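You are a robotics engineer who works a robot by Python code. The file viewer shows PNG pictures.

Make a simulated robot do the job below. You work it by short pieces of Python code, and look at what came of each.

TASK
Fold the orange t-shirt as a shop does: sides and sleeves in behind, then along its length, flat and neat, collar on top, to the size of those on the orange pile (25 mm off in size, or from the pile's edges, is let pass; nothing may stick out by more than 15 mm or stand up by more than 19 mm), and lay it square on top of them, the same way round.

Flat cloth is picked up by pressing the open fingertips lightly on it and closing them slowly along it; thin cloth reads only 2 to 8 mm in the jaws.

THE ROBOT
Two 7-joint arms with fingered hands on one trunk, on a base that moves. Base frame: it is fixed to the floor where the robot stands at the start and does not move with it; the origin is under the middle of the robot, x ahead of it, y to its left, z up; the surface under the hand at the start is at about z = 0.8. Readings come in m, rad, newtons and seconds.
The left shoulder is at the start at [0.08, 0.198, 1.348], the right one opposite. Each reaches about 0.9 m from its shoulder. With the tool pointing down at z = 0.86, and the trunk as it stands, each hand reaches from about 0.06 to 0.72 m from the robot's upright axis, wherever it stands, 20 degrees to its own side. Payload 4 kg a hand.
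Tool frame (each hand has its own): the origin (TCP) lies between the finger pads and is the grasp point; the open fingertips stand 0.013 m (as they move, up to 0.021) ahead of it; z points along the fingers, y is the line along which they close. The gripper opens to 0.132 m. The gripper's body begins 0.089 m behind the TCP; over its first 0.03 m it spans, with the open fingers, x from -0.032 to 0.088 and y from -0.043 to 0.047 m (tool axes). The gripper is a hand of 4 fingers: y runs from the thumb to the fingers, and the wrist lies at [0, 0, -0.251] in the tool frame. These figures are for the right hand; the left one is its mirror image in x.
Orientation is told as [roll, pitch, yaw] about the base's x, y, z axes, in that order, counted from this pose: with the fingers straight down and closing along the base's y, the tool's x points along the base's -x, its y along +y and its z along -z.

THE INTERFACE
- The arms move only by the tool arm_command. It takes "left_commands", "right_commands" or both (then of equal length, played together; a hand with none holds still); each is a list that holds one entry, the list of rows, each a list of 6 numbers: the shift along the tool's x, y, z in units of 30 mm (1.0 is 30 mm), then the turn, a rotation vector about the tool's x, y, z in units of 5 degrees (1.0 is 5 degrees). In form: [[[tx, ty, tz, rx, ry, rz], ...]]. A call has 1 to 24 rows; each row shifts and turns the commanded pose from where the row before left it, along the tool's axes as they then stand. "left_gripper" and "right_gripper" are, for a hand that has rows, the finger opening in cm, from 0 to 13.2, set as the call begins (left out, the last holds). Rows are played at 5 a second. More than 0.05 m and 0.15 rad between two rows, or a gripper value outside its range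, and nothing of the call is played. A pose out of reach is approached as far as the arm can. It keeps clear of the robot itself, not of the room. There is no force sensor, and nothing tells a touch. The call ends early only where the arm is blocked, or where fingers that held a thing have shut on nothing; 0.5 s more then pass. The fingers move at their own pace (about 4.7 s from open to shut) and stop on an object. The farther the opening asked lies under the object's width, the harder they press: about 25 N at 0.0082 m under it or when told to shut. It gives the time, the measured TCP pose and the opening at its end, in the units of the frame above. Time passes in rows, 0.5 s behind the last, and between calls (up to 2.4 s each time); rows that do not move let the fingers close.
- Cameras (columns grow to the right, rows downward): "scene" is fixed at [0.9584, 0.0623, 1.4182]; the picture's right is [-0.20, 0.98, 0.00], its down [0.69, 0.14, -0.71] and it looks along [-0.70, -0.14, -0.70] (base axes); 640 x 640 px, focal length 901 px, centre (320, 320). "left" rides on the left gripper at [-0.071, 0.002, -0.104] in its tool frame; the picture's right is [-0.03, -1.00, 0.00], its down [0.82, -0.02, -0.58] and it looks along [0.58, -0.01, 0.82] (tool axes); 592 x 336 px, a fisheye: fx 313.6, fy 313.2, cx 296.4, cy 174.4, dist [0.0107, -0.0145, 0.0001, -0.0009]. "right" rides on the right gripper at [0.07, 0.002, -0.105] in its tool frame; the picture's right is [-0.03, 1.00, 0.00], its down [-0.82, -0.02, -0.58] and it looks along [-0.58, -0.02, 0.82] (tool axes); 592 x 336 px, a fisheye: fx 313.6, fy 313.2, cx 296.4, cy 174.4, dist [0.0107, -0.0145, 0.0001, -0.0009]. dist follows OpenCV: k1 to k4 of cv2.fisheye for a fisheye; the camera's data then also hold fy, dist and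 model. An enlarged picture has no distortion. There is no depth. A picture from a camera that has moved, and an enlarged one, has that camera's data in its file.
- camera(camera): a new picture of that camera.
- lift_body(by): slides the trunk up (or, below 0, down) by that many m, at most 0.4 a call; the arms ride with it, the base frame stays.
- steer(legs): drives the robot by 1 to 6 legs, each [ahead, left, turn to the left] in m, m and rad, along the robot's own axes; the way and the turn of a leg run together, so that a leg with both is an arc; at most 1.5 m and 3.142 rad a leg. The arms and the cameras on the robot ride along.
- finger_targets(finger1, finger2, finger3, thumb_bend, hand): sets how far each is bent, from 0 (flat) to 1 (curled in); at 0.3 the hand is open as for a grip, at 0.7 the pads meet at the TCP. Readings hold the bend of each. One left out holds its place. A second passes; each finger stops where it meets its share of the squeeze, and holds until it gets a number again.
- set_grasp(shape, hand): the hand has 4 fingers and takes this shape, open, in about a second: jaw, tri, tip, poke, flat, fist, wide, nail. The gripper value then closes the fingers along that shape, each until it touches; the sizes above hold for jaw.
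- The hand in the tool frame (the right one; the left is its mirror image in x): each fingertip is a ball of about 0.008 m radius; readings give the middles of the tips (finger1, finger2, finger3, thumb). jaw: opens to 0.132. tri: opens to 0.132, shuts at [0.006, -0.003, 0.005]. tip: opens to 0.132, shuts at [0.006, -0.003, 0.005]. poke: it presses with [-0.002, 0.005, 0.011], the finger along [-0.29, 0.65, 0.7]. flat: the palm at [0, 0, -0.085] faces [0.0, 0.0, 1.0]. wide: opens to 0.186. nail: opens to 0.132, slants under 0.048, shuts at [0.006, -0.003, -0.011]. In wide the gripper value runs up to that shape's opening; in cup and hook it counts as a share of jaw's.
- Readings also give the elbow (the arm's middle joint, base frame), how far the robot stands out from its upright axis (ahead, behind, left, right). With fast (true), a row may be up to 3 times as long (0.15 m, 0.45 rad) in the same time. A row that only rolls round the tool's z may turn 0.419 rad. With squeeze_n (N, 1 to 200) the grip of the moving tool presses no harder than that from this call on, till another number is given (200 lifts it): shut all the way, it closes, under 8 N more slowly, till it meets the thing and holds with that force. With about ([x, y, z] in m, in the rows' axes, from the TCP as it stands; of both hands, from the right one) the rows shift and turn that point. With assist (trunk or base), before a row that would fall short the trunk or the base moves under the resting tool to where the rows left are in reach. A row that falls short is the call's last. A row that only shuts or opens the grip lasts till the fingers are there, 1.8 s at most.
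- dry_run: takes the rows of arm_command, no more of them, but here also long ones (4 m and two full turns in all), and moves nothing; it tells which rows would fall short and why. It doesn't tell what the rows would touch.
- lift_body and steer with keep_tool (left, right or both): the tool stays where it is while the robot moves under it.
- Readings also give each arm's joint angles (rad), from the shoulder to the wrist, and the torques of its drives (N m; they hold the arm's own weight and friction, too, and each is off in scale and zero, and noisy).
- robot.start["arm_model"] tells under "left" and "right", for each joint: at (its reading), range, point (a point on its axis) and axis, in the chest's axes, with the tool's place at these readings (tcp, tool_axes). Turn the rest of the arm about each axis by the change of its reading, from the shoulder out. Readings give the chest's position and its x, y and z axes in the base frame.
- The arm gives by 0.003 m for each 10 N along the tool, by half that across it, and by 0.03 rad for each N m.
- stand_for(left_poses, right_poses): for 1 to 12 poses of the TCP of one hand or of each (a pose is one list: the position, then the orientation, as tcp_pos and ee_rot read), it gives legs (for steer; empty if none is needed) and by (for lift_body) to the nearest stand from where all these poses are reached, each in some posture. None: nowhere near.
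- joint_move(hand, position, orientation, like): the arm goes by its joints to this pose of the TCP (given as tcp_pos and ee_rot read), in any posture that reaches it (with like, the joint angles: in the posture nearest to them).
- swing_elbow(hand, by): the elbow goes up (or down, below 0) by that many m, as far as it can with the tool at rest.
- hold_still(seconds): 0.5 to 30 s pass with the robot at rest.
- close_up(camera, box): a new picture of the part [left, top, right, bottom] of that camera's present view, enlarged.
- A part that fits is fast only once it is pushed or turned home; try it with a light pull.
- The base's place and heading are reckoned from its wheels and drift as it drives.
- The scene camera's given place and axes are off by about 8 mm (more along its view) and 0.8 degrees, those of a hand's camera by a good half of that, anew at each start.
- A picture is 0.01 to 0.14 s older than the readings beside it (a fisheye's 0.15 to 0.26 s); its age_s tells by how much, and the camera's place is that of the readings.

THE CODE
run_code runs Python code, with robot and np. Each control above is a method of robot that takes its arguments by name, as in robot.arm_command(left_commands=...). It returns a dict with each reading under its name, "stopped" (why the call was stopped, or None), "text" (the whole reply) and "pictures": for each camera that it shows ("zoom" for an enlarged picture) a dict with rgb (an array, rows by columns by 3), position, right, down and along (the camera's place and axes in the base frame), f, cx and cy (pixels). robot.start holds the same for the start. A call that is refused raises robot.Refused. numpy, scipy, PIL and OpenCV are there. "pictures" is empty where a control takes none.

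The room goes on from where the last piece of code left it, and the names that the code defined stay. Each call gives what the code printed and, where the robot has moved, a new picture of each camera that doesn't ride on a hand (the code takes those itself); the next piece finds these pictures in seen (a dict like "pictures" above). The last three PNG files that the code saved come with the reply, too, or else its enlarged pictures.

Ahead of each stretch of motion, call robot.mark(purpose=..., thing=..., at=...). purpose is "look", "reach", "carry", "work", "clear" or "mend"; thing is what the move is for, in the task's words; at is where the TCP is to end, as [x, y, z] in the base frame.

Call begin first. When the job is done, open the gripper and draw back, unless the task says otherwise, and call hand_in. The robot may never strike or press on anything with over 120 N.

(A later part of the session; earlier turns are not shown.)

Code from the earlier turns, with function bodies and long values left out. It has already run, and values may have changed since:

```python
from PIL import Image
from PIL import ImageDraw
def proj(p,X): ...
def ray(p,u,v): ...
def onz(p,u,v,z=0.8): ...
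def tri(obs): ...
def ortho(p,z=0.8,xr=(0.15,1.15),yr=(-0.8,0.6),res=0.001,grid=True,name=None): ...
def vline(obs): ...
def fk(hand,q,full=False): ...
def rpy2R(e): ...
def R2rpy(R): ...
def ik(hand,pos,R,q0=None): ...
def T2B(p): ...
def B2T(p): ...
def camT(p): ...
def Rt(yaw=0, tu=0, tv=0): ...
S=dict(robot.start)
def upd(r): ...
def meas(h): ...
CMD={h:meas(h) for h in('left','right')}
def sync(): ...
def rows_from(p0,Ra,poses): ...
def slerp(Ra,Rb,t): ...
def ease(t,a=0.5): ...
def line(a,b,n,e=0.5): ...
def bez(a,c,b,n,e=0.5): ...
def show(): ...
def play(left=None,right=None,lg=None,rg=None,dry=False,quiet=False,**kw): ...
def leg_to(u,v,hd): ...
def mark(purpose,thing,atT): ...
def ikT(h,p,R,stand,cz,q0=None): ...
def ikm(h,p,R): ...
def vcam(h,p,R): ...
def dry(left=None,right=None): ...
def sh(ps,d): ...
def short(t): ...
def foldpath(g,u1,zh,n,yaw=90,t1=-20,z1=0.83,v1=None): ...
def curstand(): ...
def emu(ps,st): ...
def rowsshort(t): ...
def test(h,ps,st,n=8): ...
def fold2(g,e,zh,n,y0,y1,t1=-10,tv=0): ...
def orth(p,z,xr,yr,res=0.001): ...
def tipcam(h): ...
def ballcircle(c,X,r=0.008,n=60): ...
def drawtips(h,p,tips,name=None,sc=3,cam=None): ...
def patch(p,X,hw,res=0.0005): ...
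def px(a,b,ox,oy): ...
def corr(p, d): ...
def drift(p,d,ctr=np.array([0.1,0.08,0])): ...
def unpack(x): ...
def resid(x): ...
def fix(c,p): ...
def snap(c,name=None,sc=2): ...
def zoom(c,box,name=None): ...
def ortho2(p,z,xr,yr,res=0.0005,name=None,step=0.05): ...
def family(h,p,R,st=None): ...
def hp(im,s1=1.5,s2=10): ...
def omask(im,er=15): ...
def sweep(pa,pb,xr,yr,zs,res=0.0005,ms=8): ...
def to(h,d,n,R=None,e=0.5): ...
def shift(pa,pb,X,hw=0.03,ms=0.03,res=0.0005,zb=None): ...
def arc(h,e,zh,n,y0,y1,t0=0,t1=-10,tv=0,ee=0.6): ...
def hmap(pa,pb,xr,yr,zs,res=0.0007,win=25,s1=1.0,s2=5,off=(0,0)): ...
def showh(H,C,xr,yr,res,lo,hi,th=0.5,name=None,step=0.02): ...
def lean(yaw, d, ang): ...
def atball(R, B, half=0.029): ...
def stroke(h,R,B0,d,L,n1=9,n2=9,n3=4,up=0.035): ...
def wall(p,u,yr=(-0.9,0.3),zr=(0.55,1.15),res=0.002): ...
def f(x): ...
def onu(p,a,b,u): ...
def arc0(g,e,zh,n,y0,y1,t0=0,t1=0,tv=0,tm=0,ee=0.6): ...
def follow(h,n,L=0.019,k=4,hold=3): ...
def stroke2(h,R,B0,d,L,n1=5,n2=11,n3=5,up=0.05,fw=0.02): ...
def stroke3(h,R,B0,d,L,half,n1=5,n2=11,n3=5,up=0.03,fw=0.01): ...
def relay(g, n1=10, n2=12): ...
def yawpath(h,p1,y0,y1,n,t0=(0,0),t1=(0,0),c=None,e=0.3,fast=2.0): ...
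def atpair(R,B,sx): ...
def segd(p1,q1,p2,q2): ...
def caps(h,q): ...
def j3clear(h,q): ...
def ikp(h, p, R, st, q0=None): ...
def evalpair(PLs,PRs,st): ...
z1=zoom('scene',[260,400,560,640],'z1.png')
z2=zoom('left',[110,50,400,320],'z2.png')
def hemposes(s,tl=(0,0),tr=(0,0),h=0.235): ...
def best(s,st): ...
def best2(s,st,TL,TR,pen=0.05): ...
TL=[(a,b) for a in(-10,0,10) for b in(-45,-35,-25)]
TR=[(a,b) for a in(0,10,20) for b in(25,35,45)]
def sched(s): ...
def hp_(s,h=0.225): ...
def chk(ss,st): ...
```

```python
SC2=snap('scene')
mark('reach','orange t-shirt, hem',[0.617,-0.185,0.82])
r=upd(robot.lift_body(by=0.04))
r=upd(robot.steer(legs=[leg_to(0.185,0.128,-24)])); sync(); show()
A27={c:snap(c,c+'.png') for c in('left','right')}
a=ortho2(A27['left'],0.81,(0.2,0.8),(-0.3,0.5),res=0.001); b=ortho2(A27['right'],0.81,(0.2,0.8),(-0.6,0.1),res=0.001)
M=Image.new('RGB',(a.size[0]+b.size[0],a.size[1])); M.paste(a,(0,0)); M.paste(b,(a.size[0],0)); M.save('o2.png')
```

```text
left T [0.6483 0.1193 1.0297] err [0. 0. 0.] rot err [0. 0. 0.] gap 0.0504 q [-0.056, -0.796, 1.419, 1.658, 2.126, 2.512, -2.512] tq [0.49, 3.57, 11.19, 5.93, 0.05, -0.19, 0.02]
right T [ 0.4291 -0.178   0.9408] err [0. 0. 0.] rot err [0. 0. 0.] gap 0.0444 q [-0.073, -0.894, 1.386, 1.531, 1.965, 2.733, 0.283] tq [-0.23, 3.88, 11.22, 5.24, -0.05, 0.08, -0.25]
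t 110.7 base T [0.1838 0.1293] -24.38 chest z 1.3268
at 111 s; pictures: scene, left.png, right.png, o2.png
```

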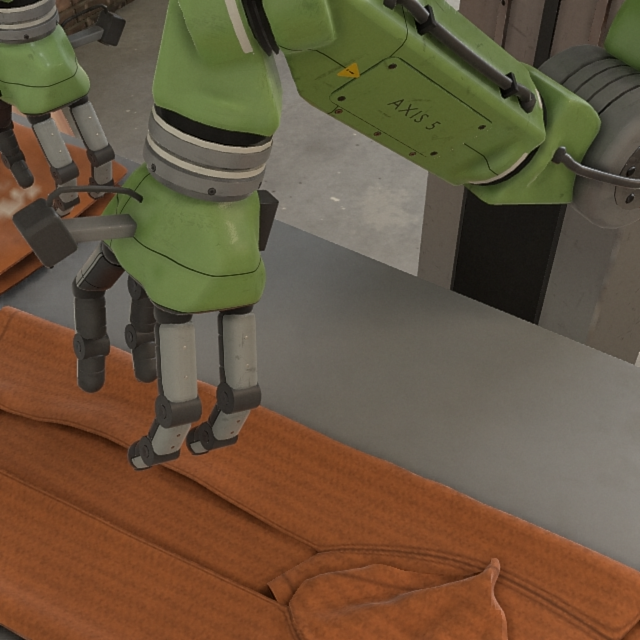

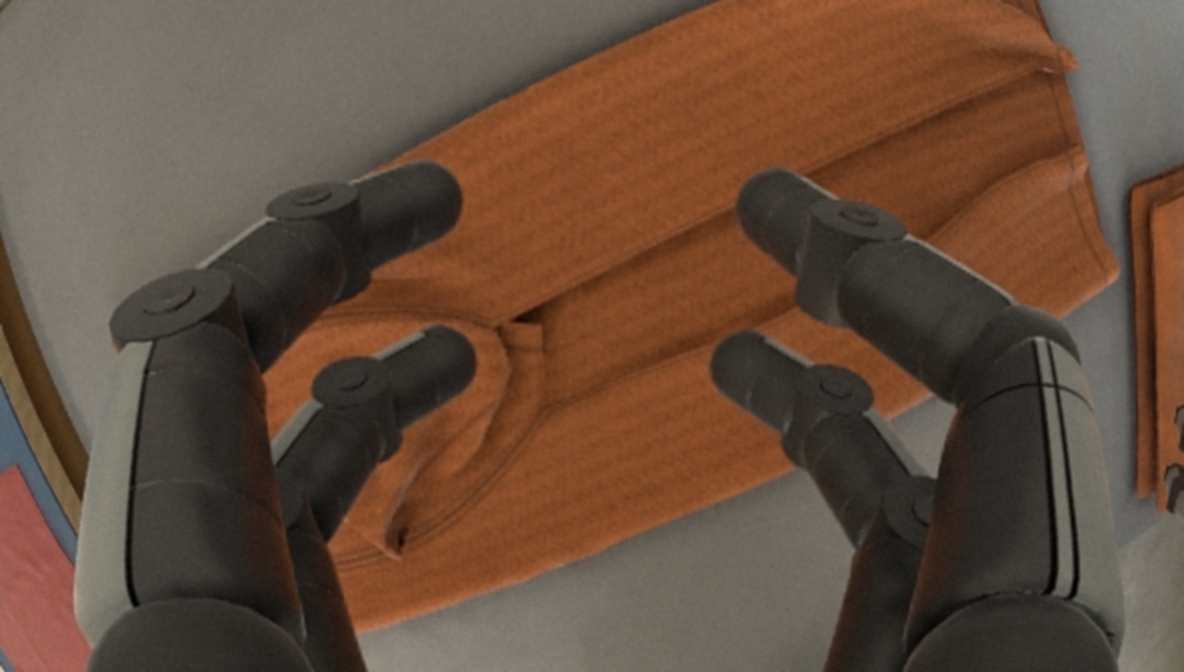

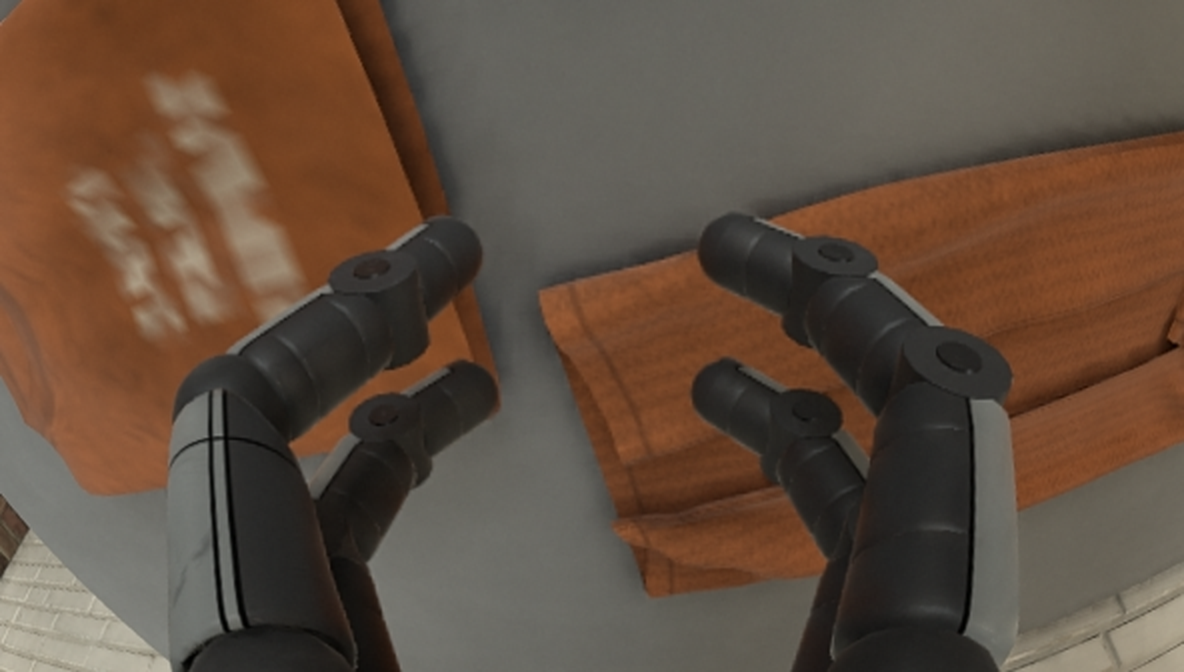

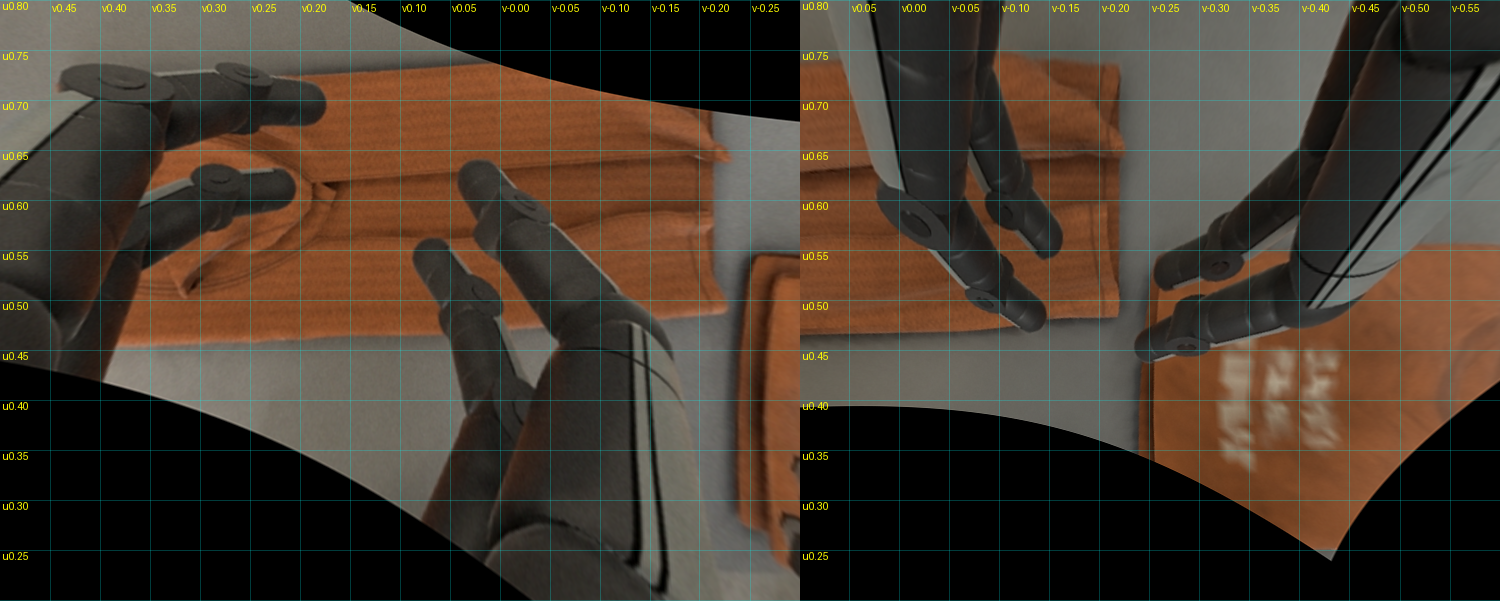

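```python
gl=np.array([0.692,-0.174,0.816]); gr=np.array([0.536,-0.172,0.816])
pl=bez(CMD['left'],[0.70,-0.13,0.98],(gl+[0,0,0.035],Rt(1)),16,0.6); pr=bez(CMD['right'],[0.51,-0.172,0.92],(gr+[0,0,0.035],Rt(1)),16,0.6)
t=dry(pl,pr); print(t); print((evalpair(pl[1::2],pr[1::2],curstand())*1000).round())
if 'every row' in t:
    play(pl,pr,lg=4.6,rg=4.6)
    A28={c:snap(c,c+'.png') for c in('left','right')}
    a=ortho2(A28['left'],0.808,(0.44,0.8),(-0.3,-0.05),res=0.0005); b=ortho2(A28['right'],0.808,(0.44,0.8),(-0.3,-0.05),res=0.0005)
    M=Image.new('RGB',(a.size[0]+b.size[0],a.size[1])); M.paste(a,(0,0)); M.paste(b,(a.size[0],0)); M.save('o2.png')
```

```text
every row is in reach
[[  0.   0. 217.  35.  17.]
 [  0.   0. 168.  46.  23.]
 [  0.   0. 117.  49.  29.]
 [  0.   0.  77.  47.  35.]
 [  0.   0.  48.  44.  40.]
 [  0.   0.  30.  40.  41.]
 [  0.   0.  22.  36.  41.]
 [  0.   0.  18.  33.  42.]]
left T [ 0.6938 -0.1755  0.8494] err [ 1.7842 -1.5341 -1.6   ] rot err [0.11 0.   0.18] gap 0.0456 q [-0.48, 0.682, 0.288, 0.625, 2.506, 1.944, -1.279] tq [0.44, 16.52, 13.43, 6.1, -0.1, 0.17, 0.0]
right T [ 0.5368 -0.1723  0.8506] err [ 0.8255 -0.3349 -0.4   ] rot err [ 0.4   0.12 -0.11] gap 0.0464 q [-0.19, -0.407, 1.068, 1.161, 2.304, 2.302, 0.48] tq [-0.16, 8.76, 12.26, 5.91, -0.05, 0.08, -0.23]
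t 115.0 base T [0.1839 0.1291] -24.38 chest z 1.3263
at 115 s; pictures: scene, left.png, right.png, o2.png
```

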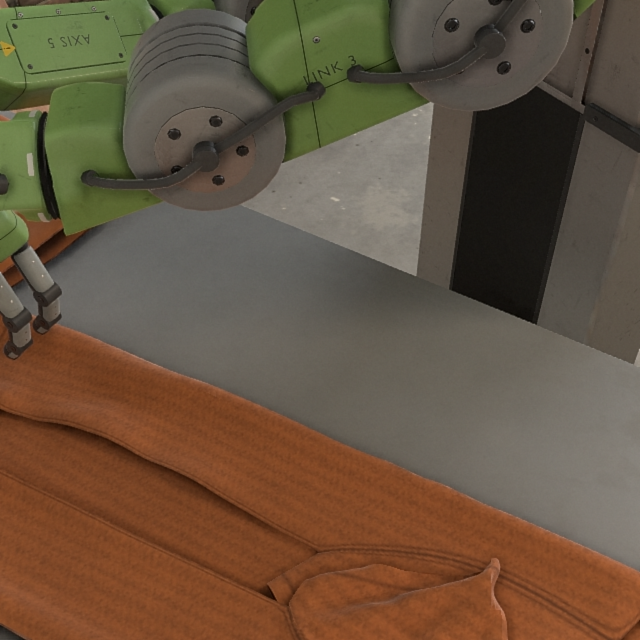

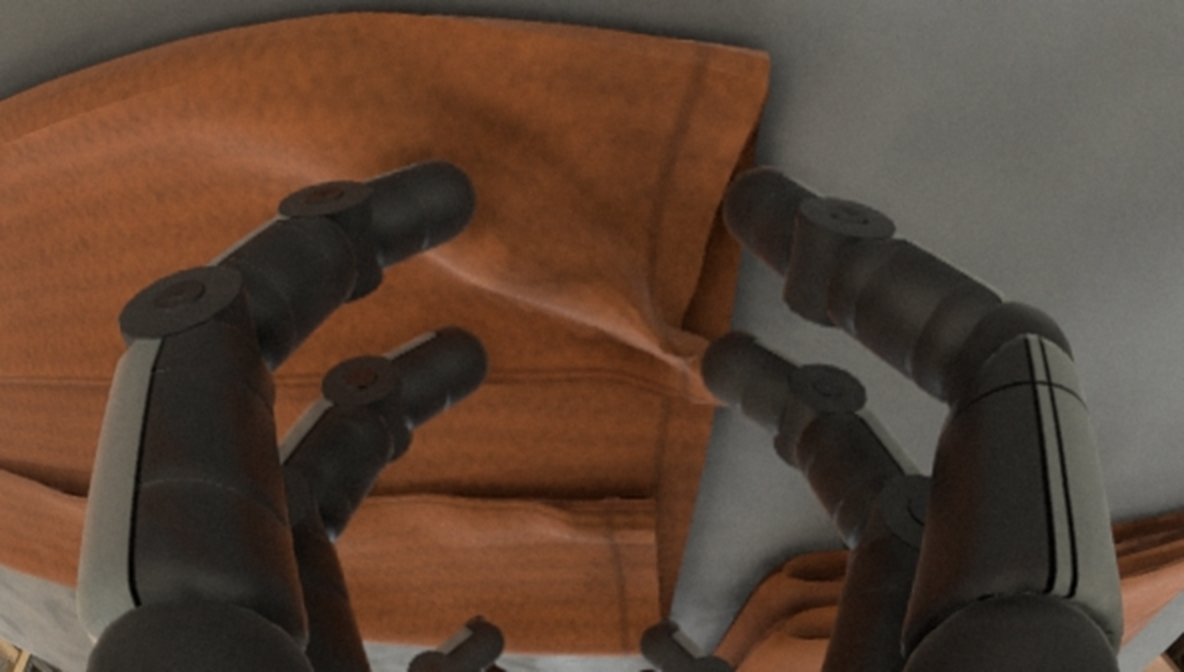

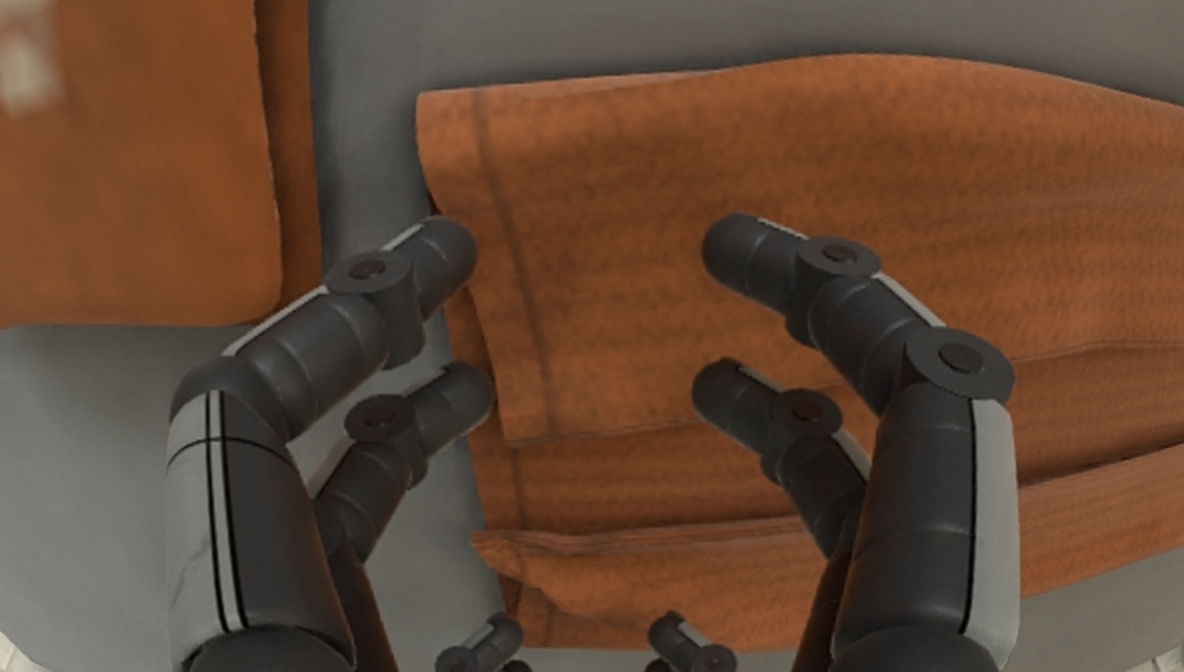

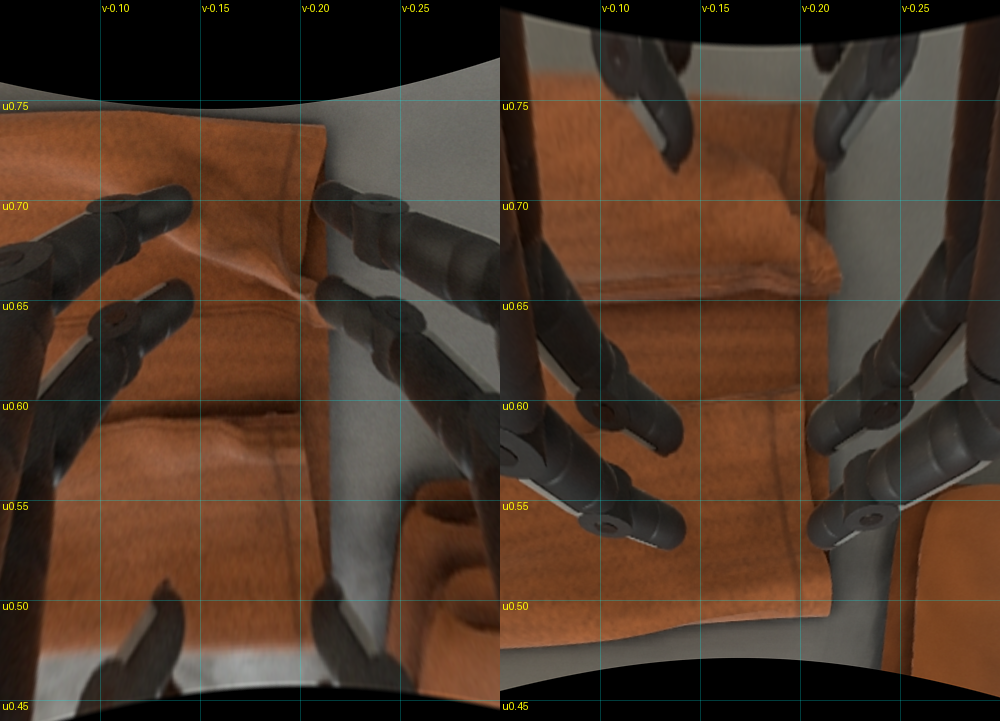

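```python
gl=np.array([0.691,-0.168,0.817]); gr=np.array([0.536,-0.169,0.8162])
pl=bez(CMD['left'],gl+[0,0,0.02],(gl,Rt(1)),6,0.7); pr=bez(CMD['right'],gr+[0,0,0.02],(gr,Rt(1)),6,0.7)
t=dry(pl,pr); print(t)
if 'every row' in t:
    mark('work','orange t-shirt, pinch the hem',(gl+gr)/2)
    play(pl,pr); print(S['left_fingertips'],S['right_fingertips'])
    ez=[meas(h)[0][2]-CMD[h][0][2] for h in('left','right')]; Mv=[meas(h)[0][1]+0.031 for h in('left','right')]
    if min(ez)>0.0008 and max(ez)<0.006:
        play(follow('left',[0,1,0],0.021),follow('right',[0,1,0],0.021),lg=0,rg=0); print(S['left_fingertips'],S['right_fingertips'])
    A29={c:snap(c,c+'.png') for c in('left','right')}
```

```text
every row is in reach
left T [ 0.6931 -0.1694  0.8189] err [ 2.1201 -1.3852  1.9   ] rot err [ 0.   -0.23  0.18] gap 0.046 q [-0.473, 0.703, 0.209, 0.6, 2.564, 1.826, -1.229] tq [-0.04, 14.39, 9.88, 4.1, 0.14, -0.1, 0.0]
right T [ 0.5373 -0.1693  0.8182] err [ 1.3009 -0.2831  2.    ] rot err [ 0.17 -0.11 -0.11] gap 0.0464 q [-0.197, -0.365, 0.956, 1.161, 2.379, 2.182, 0.565] tq [-0.37, 7.63, 9.5, 4.13, 0.25, 0.15, -0.24]
t 116.7 base T [0.1838 0.1292] -24.38 chest z 1.3266
[[-0.0183, 0.0312, 0.0046], [0.0183, 0.031, 0.0052], [0.0183, -0.0309, 0.0051], [-0.0189, -0.0308, 0.0045]] [[0.0185, 0.0294, 0.0051], [-0.0174, 0.0313, 0.005], [-0.0178, -0.031, 0.0047], [0.0191, -0.0319, 0.0054]]
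left T [ 0.6935 -0.1493  0.8205] err [ 2.5141 -2.3147  3.5   ] rot err [-0.11 -0.29  0.18] gap 0.0008 q [-0.45, 0.583, 0.3, 0.691, 2.525, 1.906, -1.29] tq [0.42, 11.87, 8.99, 3.57, -0.1, 0.09, 0.03]
right T [ 0.5378 -0.1483  0.8189] err [ 1.794  -0.3236  2.7   ] rot err [ 0.17 -0.17 -0.11] gap 0.0088 q [-0.253, -0.377, 0.953, 1.183, 2.375, 2.189, 0.616] tq [-0.03, 6.55, 8.8, 3.63, 0.29, 0.36, -0.28]
t 118.6 base T [0.1839 0.1292] -24.38 chest z 1.3265
[[-0.0184, 0.0134, 0.0068], [0.0184, 0.0123, 0.0053], [0.0175, -0.0126, 0.0066], [-0.0193, -0.0114, 0.0073]] [[0.0181, 0.014, 0.0064], [-0.0175, 0.0118, 0.0055], [-0.0177, -0.0157, 0.0054], [0.0183, -0.0121, 0.0052]]
at 119 s; pictures: scene, left.png, right.png
```

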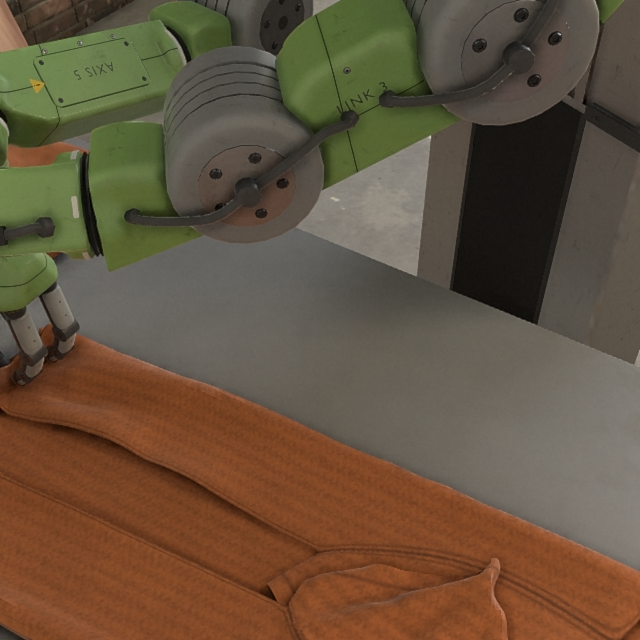

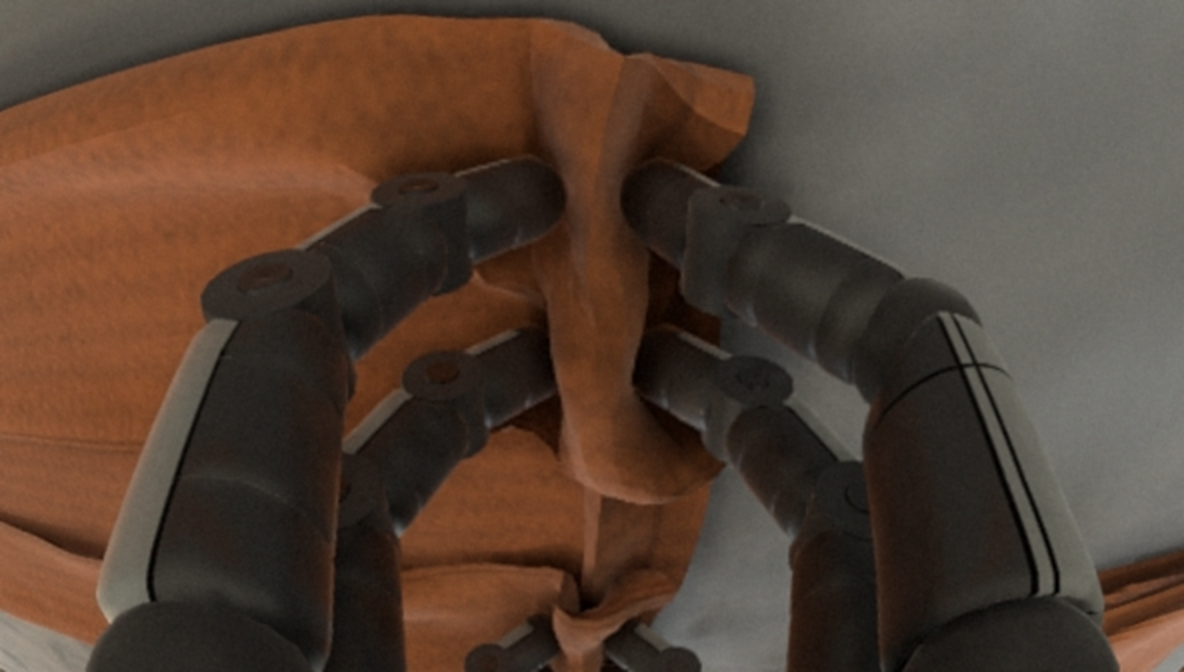

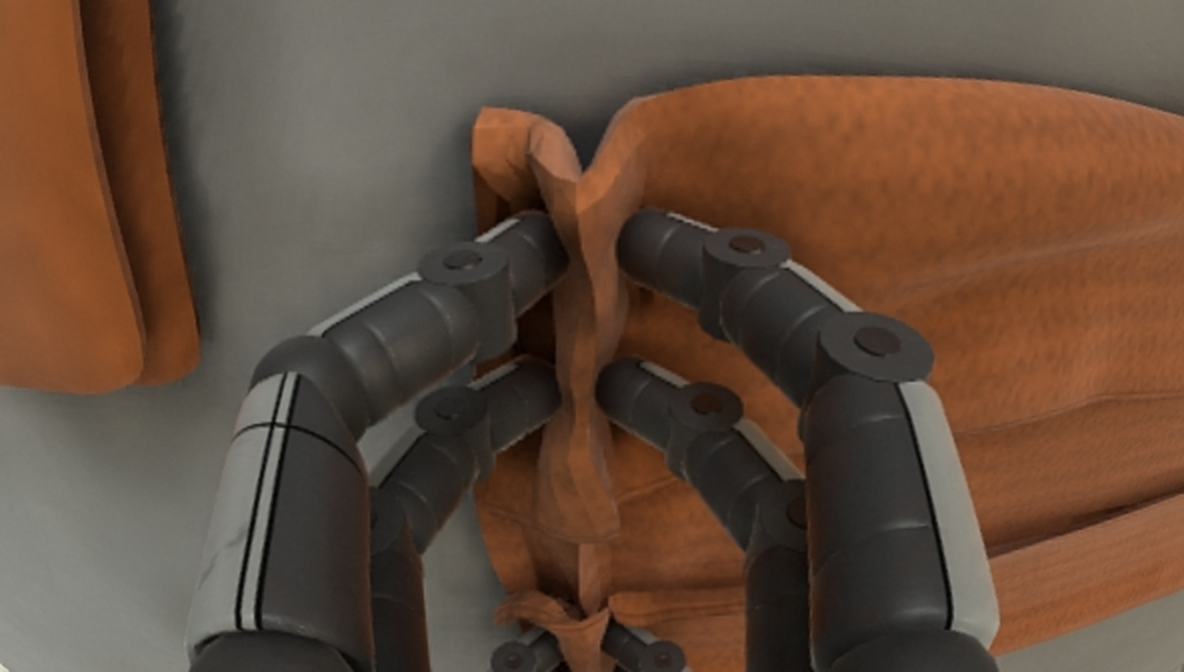

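```python
G0={h:CMD[h][0].copy() for h in CMD}; VE=0.392; DU=-0.028; ZE=0.846
def hem2(s):
    tl,tr=sched(s); o=[]
    for h,t in(('left',tl),('right',tr)):
        g=G0[h]; o.append((np.array([g[0]+DU*s,g[1]+(VE-g[1])*s,g[2]+(ZE-g[2])*s+0.222*np.sin(np.pi*s)**0.9]),Rt(1,*t)))
    return o
ss=[0.42*ease(i/18,0.7) for i in range(1,19)]
pl=[hem2(s)[0] for s in ss]; pr=[hem2(s)[1] for s in ss]
t=dry(pl,pr); print(t)
if 'every row' in t:
    mark('work','orange t-shirt, fold the hem up to the collar',(pl[-1][0]+pr[-1][0])/2)
    play(pl,pr); print(S['left_fingertips'],S['right_fingertips'])
    A30={c:snap(c,c+'.png') for c in('left','right')}
```

```text
every row is in reach
left T [0.681  0.0782 1.0439] err [ 1.7595 -1.225  -0.9929] rot err [ 0.2   0.24 -0.2 ] gap 0.004 q [0.012, -0.532, 1.496, 1.295, 2.189, 2.691, -2.164] tq [0.07, 6.74, 12.86, 6.13, 0.05, 0.11, -0.05]
right T [0.5253 0.0779 1.0439] err [ 1.0783 -0.9183 -0.5289] rot err [0.06 0.12 0.07] gap 0.0024 q [-0.761, -0.515, 1.267, 1.611, 2.176, 2.69, 0.89] tq [-0.05, 7.81, 11.76, 4.77, 0.14, 0.07, -0.27]
t 124.5 base T [0.1839 0.1292] -24.38 chest z 1.3301
[[-0.0177, 0.009, 0.004], [0.0187, 0.0067, 0.0052], [0.0178, -0.0097, 0.0055], [-0.0185, -0.0089, 0.0058]] [[0.0177, 0.0098, 0.0059], [-0.0177, 0.0061, 0.0048], [-0.0181, -0.0122, 0.0046], [0.0179, -0.0077, 0.0053]]
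at 125 s; pictures: scene, left.png, right.png
```

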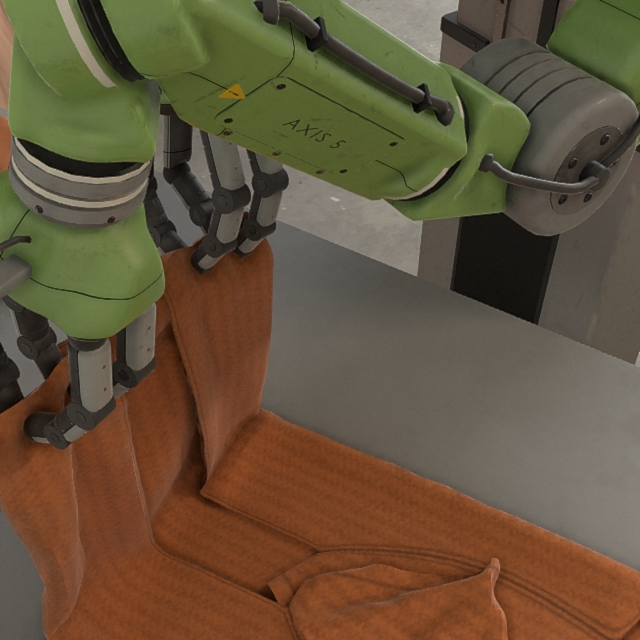

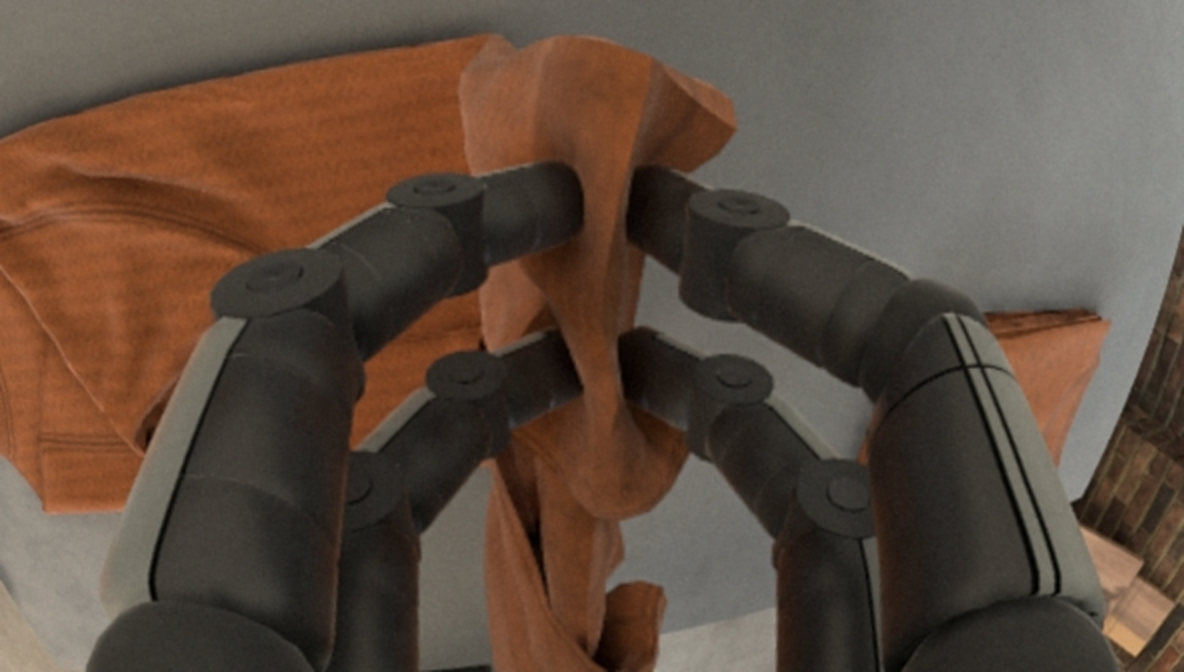

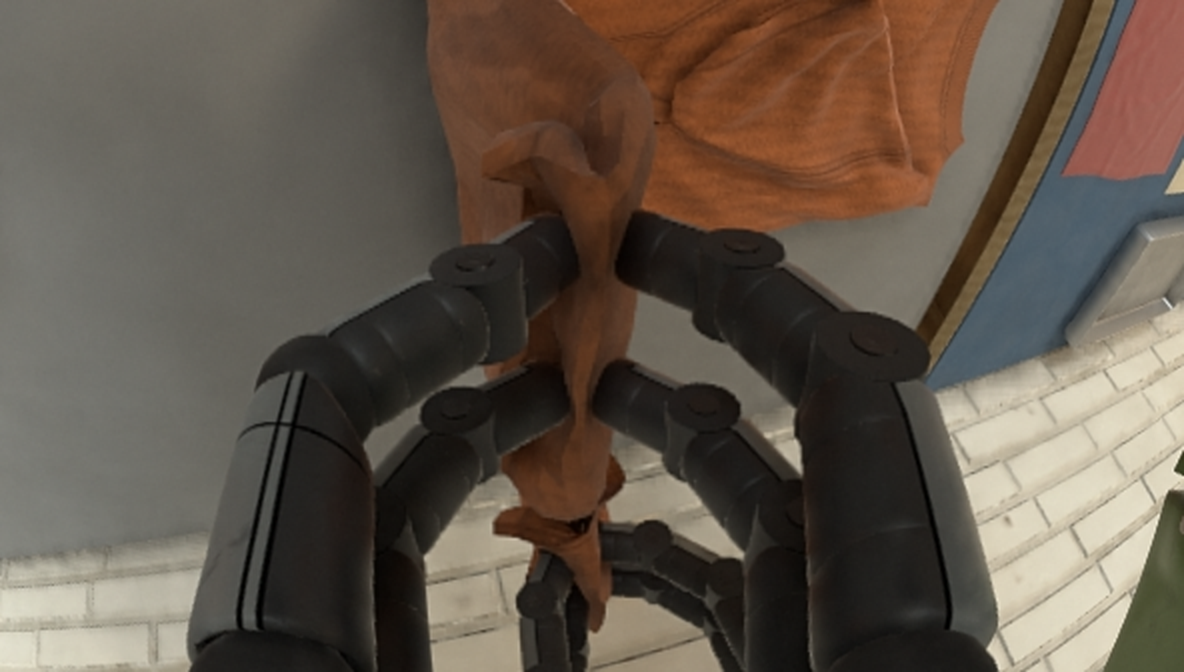

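```python
before={h:meas(h) for h in CMD}
r=upd(robot.steer(legs=[leg_to(0.185,0.138,7)],keep_tool='both')); show()
for h in CMD: print(h,(meas(h)[0]-before[h][0])*1000)
sync()
A31={c:snap(c) for c in('left','right')}
z1=zoom('left',[200,120,420,336],'z1.png'); z2=zoom('scene',[0,150,400,550],'z2.png')
a=ortho2(A31['left'],0.805,(0.4,0.8),(0.05,0.55),res=0.0007); b=ortho2(A31['right'],0.805,(0.4,0.8),(0.05,0.55),res=0.0007)
M=Image.new('RGB',(a.size[0]+b.size[0],a.size[1])); M.paste(a,(0,0)); M.paste(b,(a.size[0],0)); M.save('o2.png')
```

```text
left T [0.6812 0.0805 1.0436] err [ 1.9728  1.0911 -1.2929] rot err [-0.08  0.16  0.45] gap 0.004 q [-0.585, 0.054, 1.152, 0.986, 2.323, 2.506, -1.977] tq [0.5, 11.96, 13.26, 5.75, 0.24, -0.01, 0.01]
right T [0.5258 0.0794 1.0441] err [ 1.5679  0.6471 -0.3289] rot err [0.01 0.24 0.23] gap 0.0024 q [-0.237, -0.951, 1.234, 2.101, 2.114, 2.751, 0.859] tq [0.15, 1.58, 9.31, 4.58, 0.17, 0.03, -0.28]
t 129.7 base T [0.1822 0.1359] 7.37 chest z 1.3301
left [ 0.2134  2.3161 -0.3   ]
right [0.4896 1.5653 0.2   ]
at 130 s; pictures: scene, z1.png, z2.png, o2.png
```

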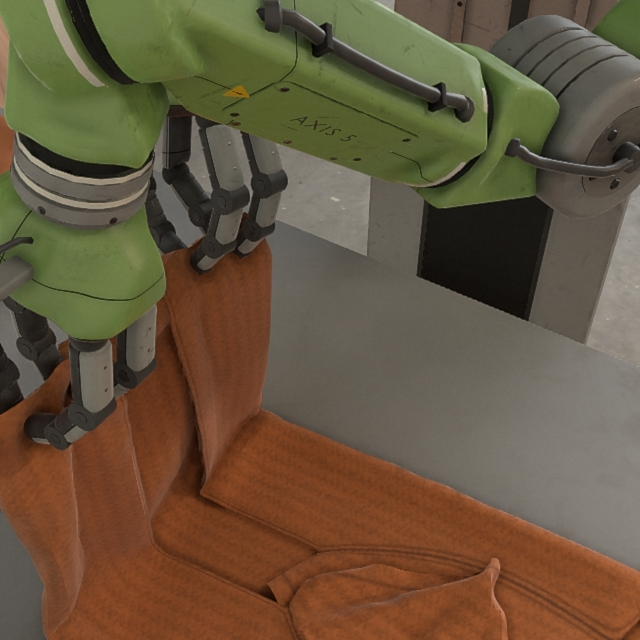

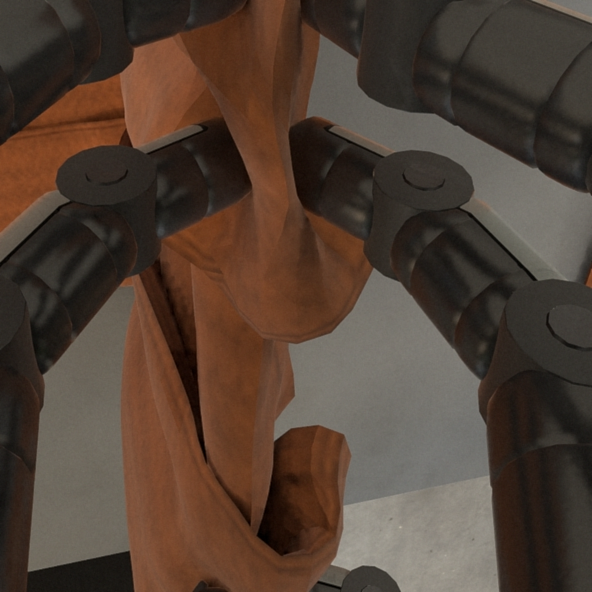

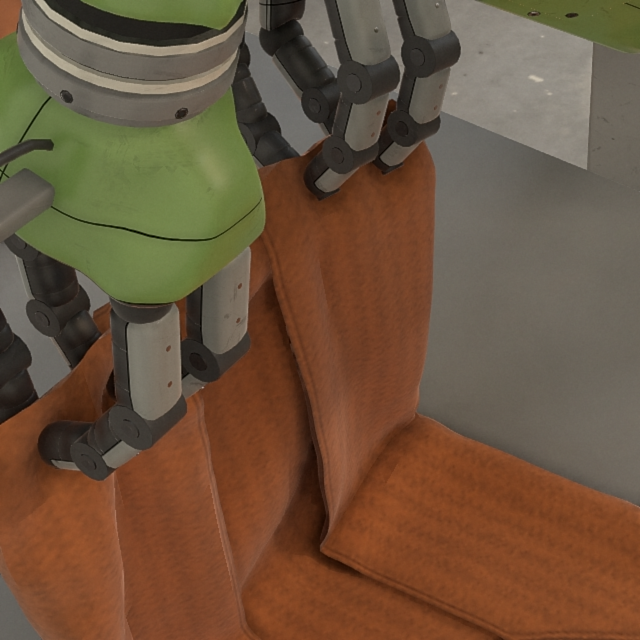

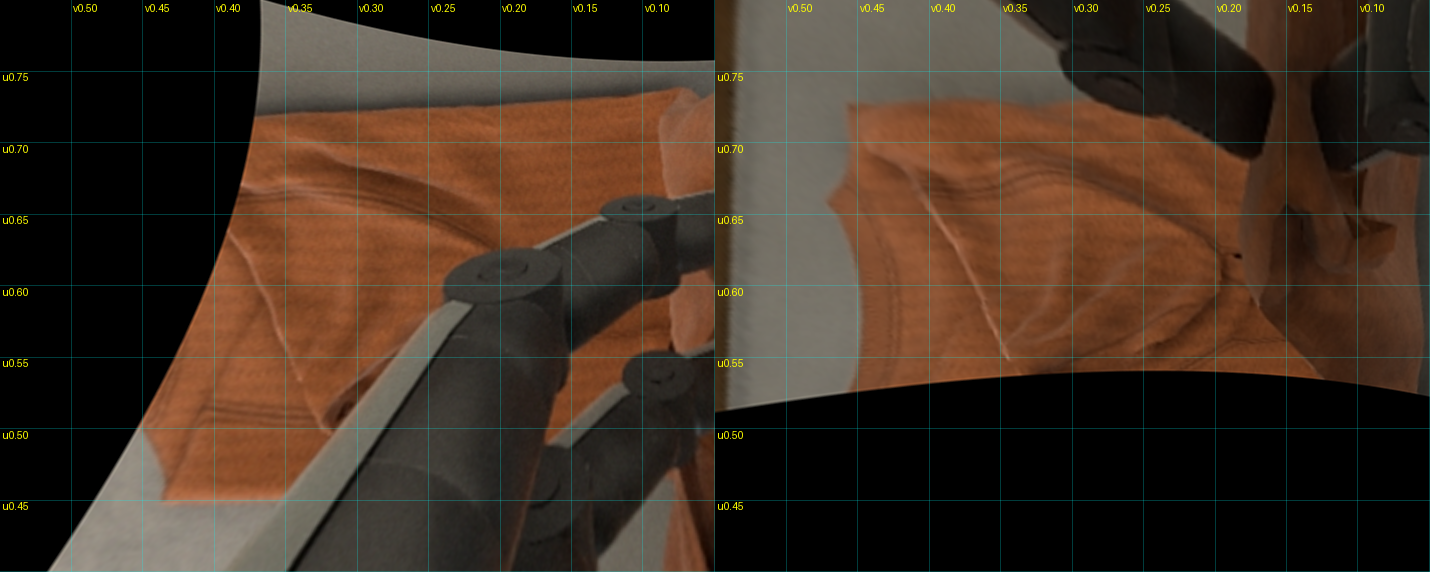

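```python
G0['left']=G0['left']+[0.002,0,0]; G0['right']=G0['right']+[0.0015,0,0]; DU=-0.027; VE=0.391
ss=[0.42+0.58*ease(i/22,0.7) for i in range(1,23)]
pl=[hem2(s)[0] for s in ss]; pr=[hem2(s)[1] for s in ss]
t=dry(pl,pr); print(t); print((evalpair(pl[::3],pr[::3],curstand())*1000).round())
if 'every row' in t:
    mark('work','orange t-shirt, fold the hem up to the collar',(pl[-1][0]+pr[-1][0])/2)
    play(pl,pr); print(S['left_fingertips'],S['right_fingertips'])
    A32={c:snap(c,c+'.png') for c in('left','right')}; sc=snap('scene')
    ortho2(sc,0.82,(0.35,0.75),(-0.1,0.5),res=0.0007,name='o.png')
```

```text
every row is in reach
[[ 0.  0. 54. 40. 36.]
 [ 0.  0. 55. 45. 50.]
 [ 0.  0. 60. 49. 63.]
 [ 0.  0. 61. 48. 73.]
 [ 0.  0. 54. 48. 84.]
 [ 0.  0. 44. 53. 90.]
 [ 0.  0. 46. 59. 91.]
 [ 0.  0. 58. 67. 89.]]
left T [0.6669 0.3917 0.8466] err [0.8776 0.6616 0.6   ] rot err [ 0.25 -0.21 -0.06] gap 0.004 q [0.278, 0.152, 0.789, 0.613, 2.789, 2.368, -2.801] tq [0.23, 12.61, 12.13, 5.41, 0.63, 0.58, 0.02]
right T [0.5104 0.3916 0.8453] err [-0.1331  0.6159 -0.7   ] rot err [-0.22  0.08 -0.02] gap 0.0024 q [-0.972, -0.117, 0.229, 1.721, 2.766, 1.391, 2.34] tq [-0.02, 9.18, 9.91, 6.42, 0.27, -0.5, -0.24]
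t 134.9 base T [0.1822 0.1359] 7.25 chest z 1.331
[[-0.0177, 0.009, 0.004], [0.0187, 0.0067, 0.0052], [0.0178, -0.0097, 0.0055], [-0.0188, -0.0105, 0.0045]] [[0.0177, 0.0112, 0.0057], [-0.0181, 0.0068, 0.005], [-0.0181, -0.011, 0.0041], [0.0179, -0.0072, 0.0038]]
at 136 s; pictures: scene, left.png, right.png, o.png
```

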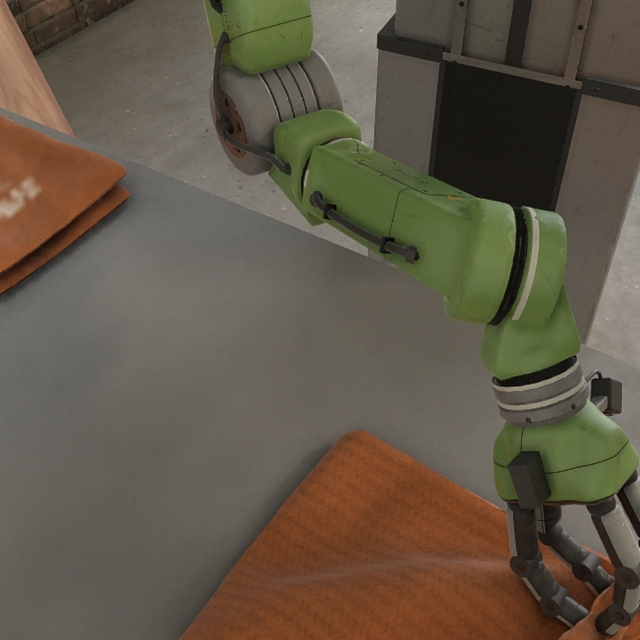

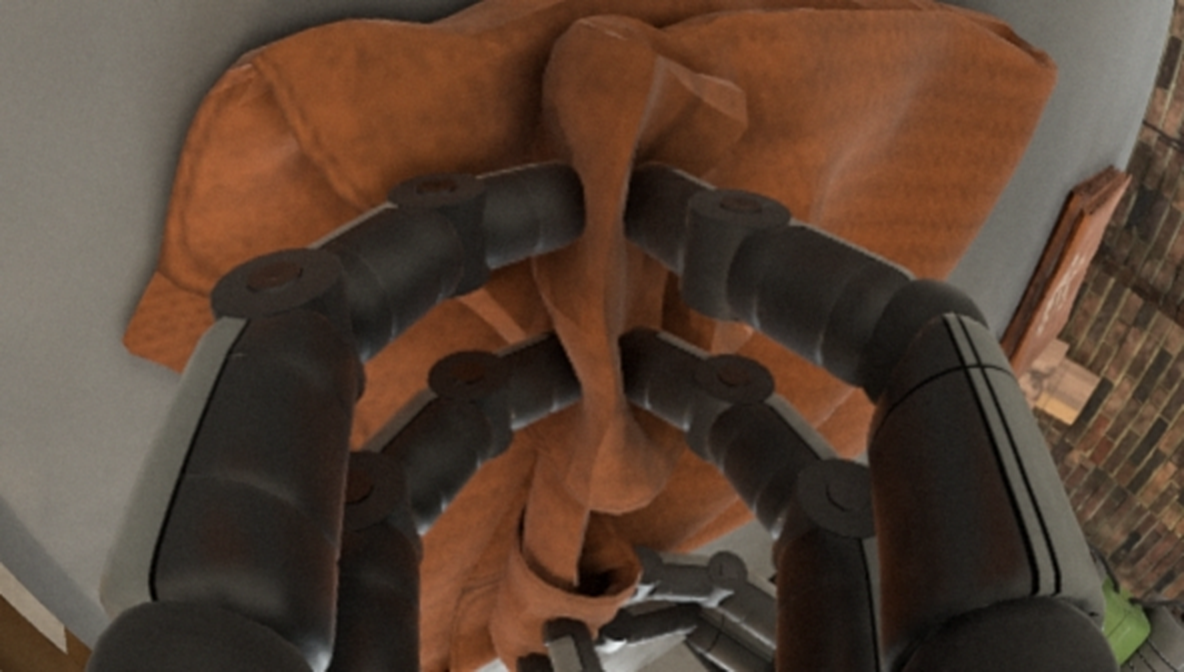

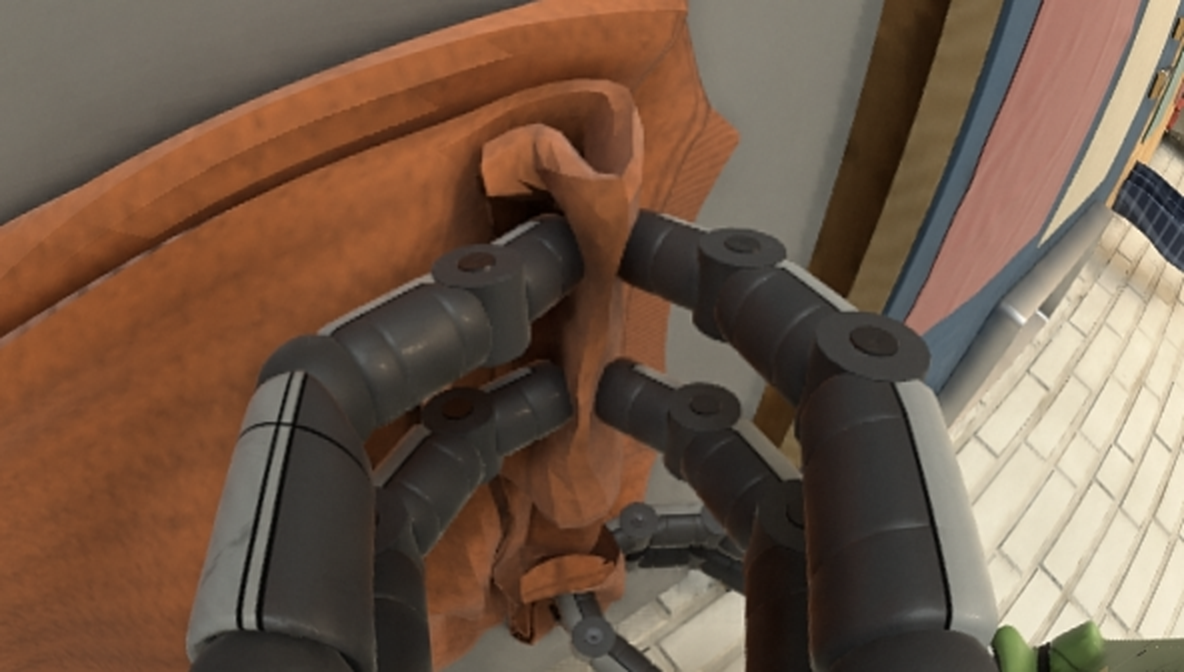

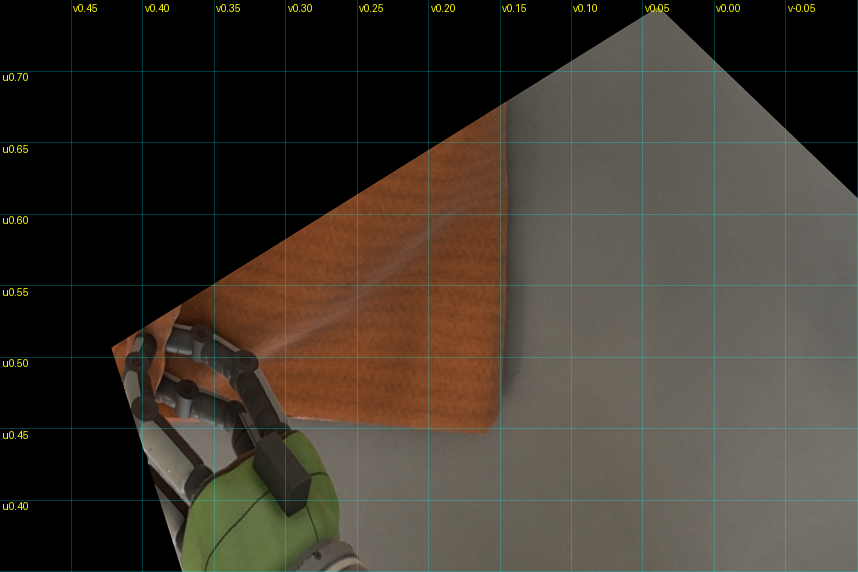

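```python
print('neck near',onz(A32['right'],369,68,0.803),'neck far',onz(A32['left'],62,172,0.803))
print('shoulder near',onz(A32['right'],343,3,0.81))
for z in(0.812,0.822,0.832):
    print(z,'scene fold',onz(sc,262,533,z),onz(sc,185,632,z),'left fold',onz(A32['left'],505,95,z),onz(A32['left'],527,38,z))
a=ortho2(A32['left'],0.815,(0.4,0.8),(0.05,0.55),res=0.0007); b=ortho2(A32['right'],0.815,(0.4,0.8),(0.05,0.55),res=0.0007)
M=Image.new('RGB',(a.size[0]+b.size[0],a.size[1])); M.paste(a,(0,0)); M.paste(b,(a.size[0],0)); M.save('o2.png')
# where the scene camera sees the right hand's tips against where the readings put them
p,R=meas('right'); im=Image.fromarray(sc['rgb']).resize((1920,1920),Image.BICUBIC); d=ImageDraw.Draw(im)
for X in S['right_fingertips']:
    uv=ballcircle(sc,p+R@np.array(X),0.0084); d.line([tuple(x) for x in (uv+0.5)*3],fill=(0,255,0))
im.crop((1420,1420,1920,1920)).save('t1.png')
```

```text
neck near [0.5101 0.4766 0.803 ] neck far [0.6663 0.4783 0.803 ]
shoulder near [0.4597 0.4432 0.81  ]
0.812 scene fold [0.5724 0.1441 0.812 ] [0.6694 0.1437 0.812 ] left fold [0.6061 0.0286 0.812 ] [0.6886 0.0081 0.812 ]
0.822 scene fold [0.5774 0.1481 0.822 ] [0.6728 0.1477 0.822 ] left fold [0.618  0.0668 0.822 ] [0.6929 0.0482 0.822 ]
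0.832 scene fold [0.5824 0.152  0.832 ] [0.6763 0.1517 0.832 ] left fold [0.6298 0.1051 0.832 ] [0.6972 0.0883 0.832 ]
at 136 s; pictures: o2.png, t1.png
```

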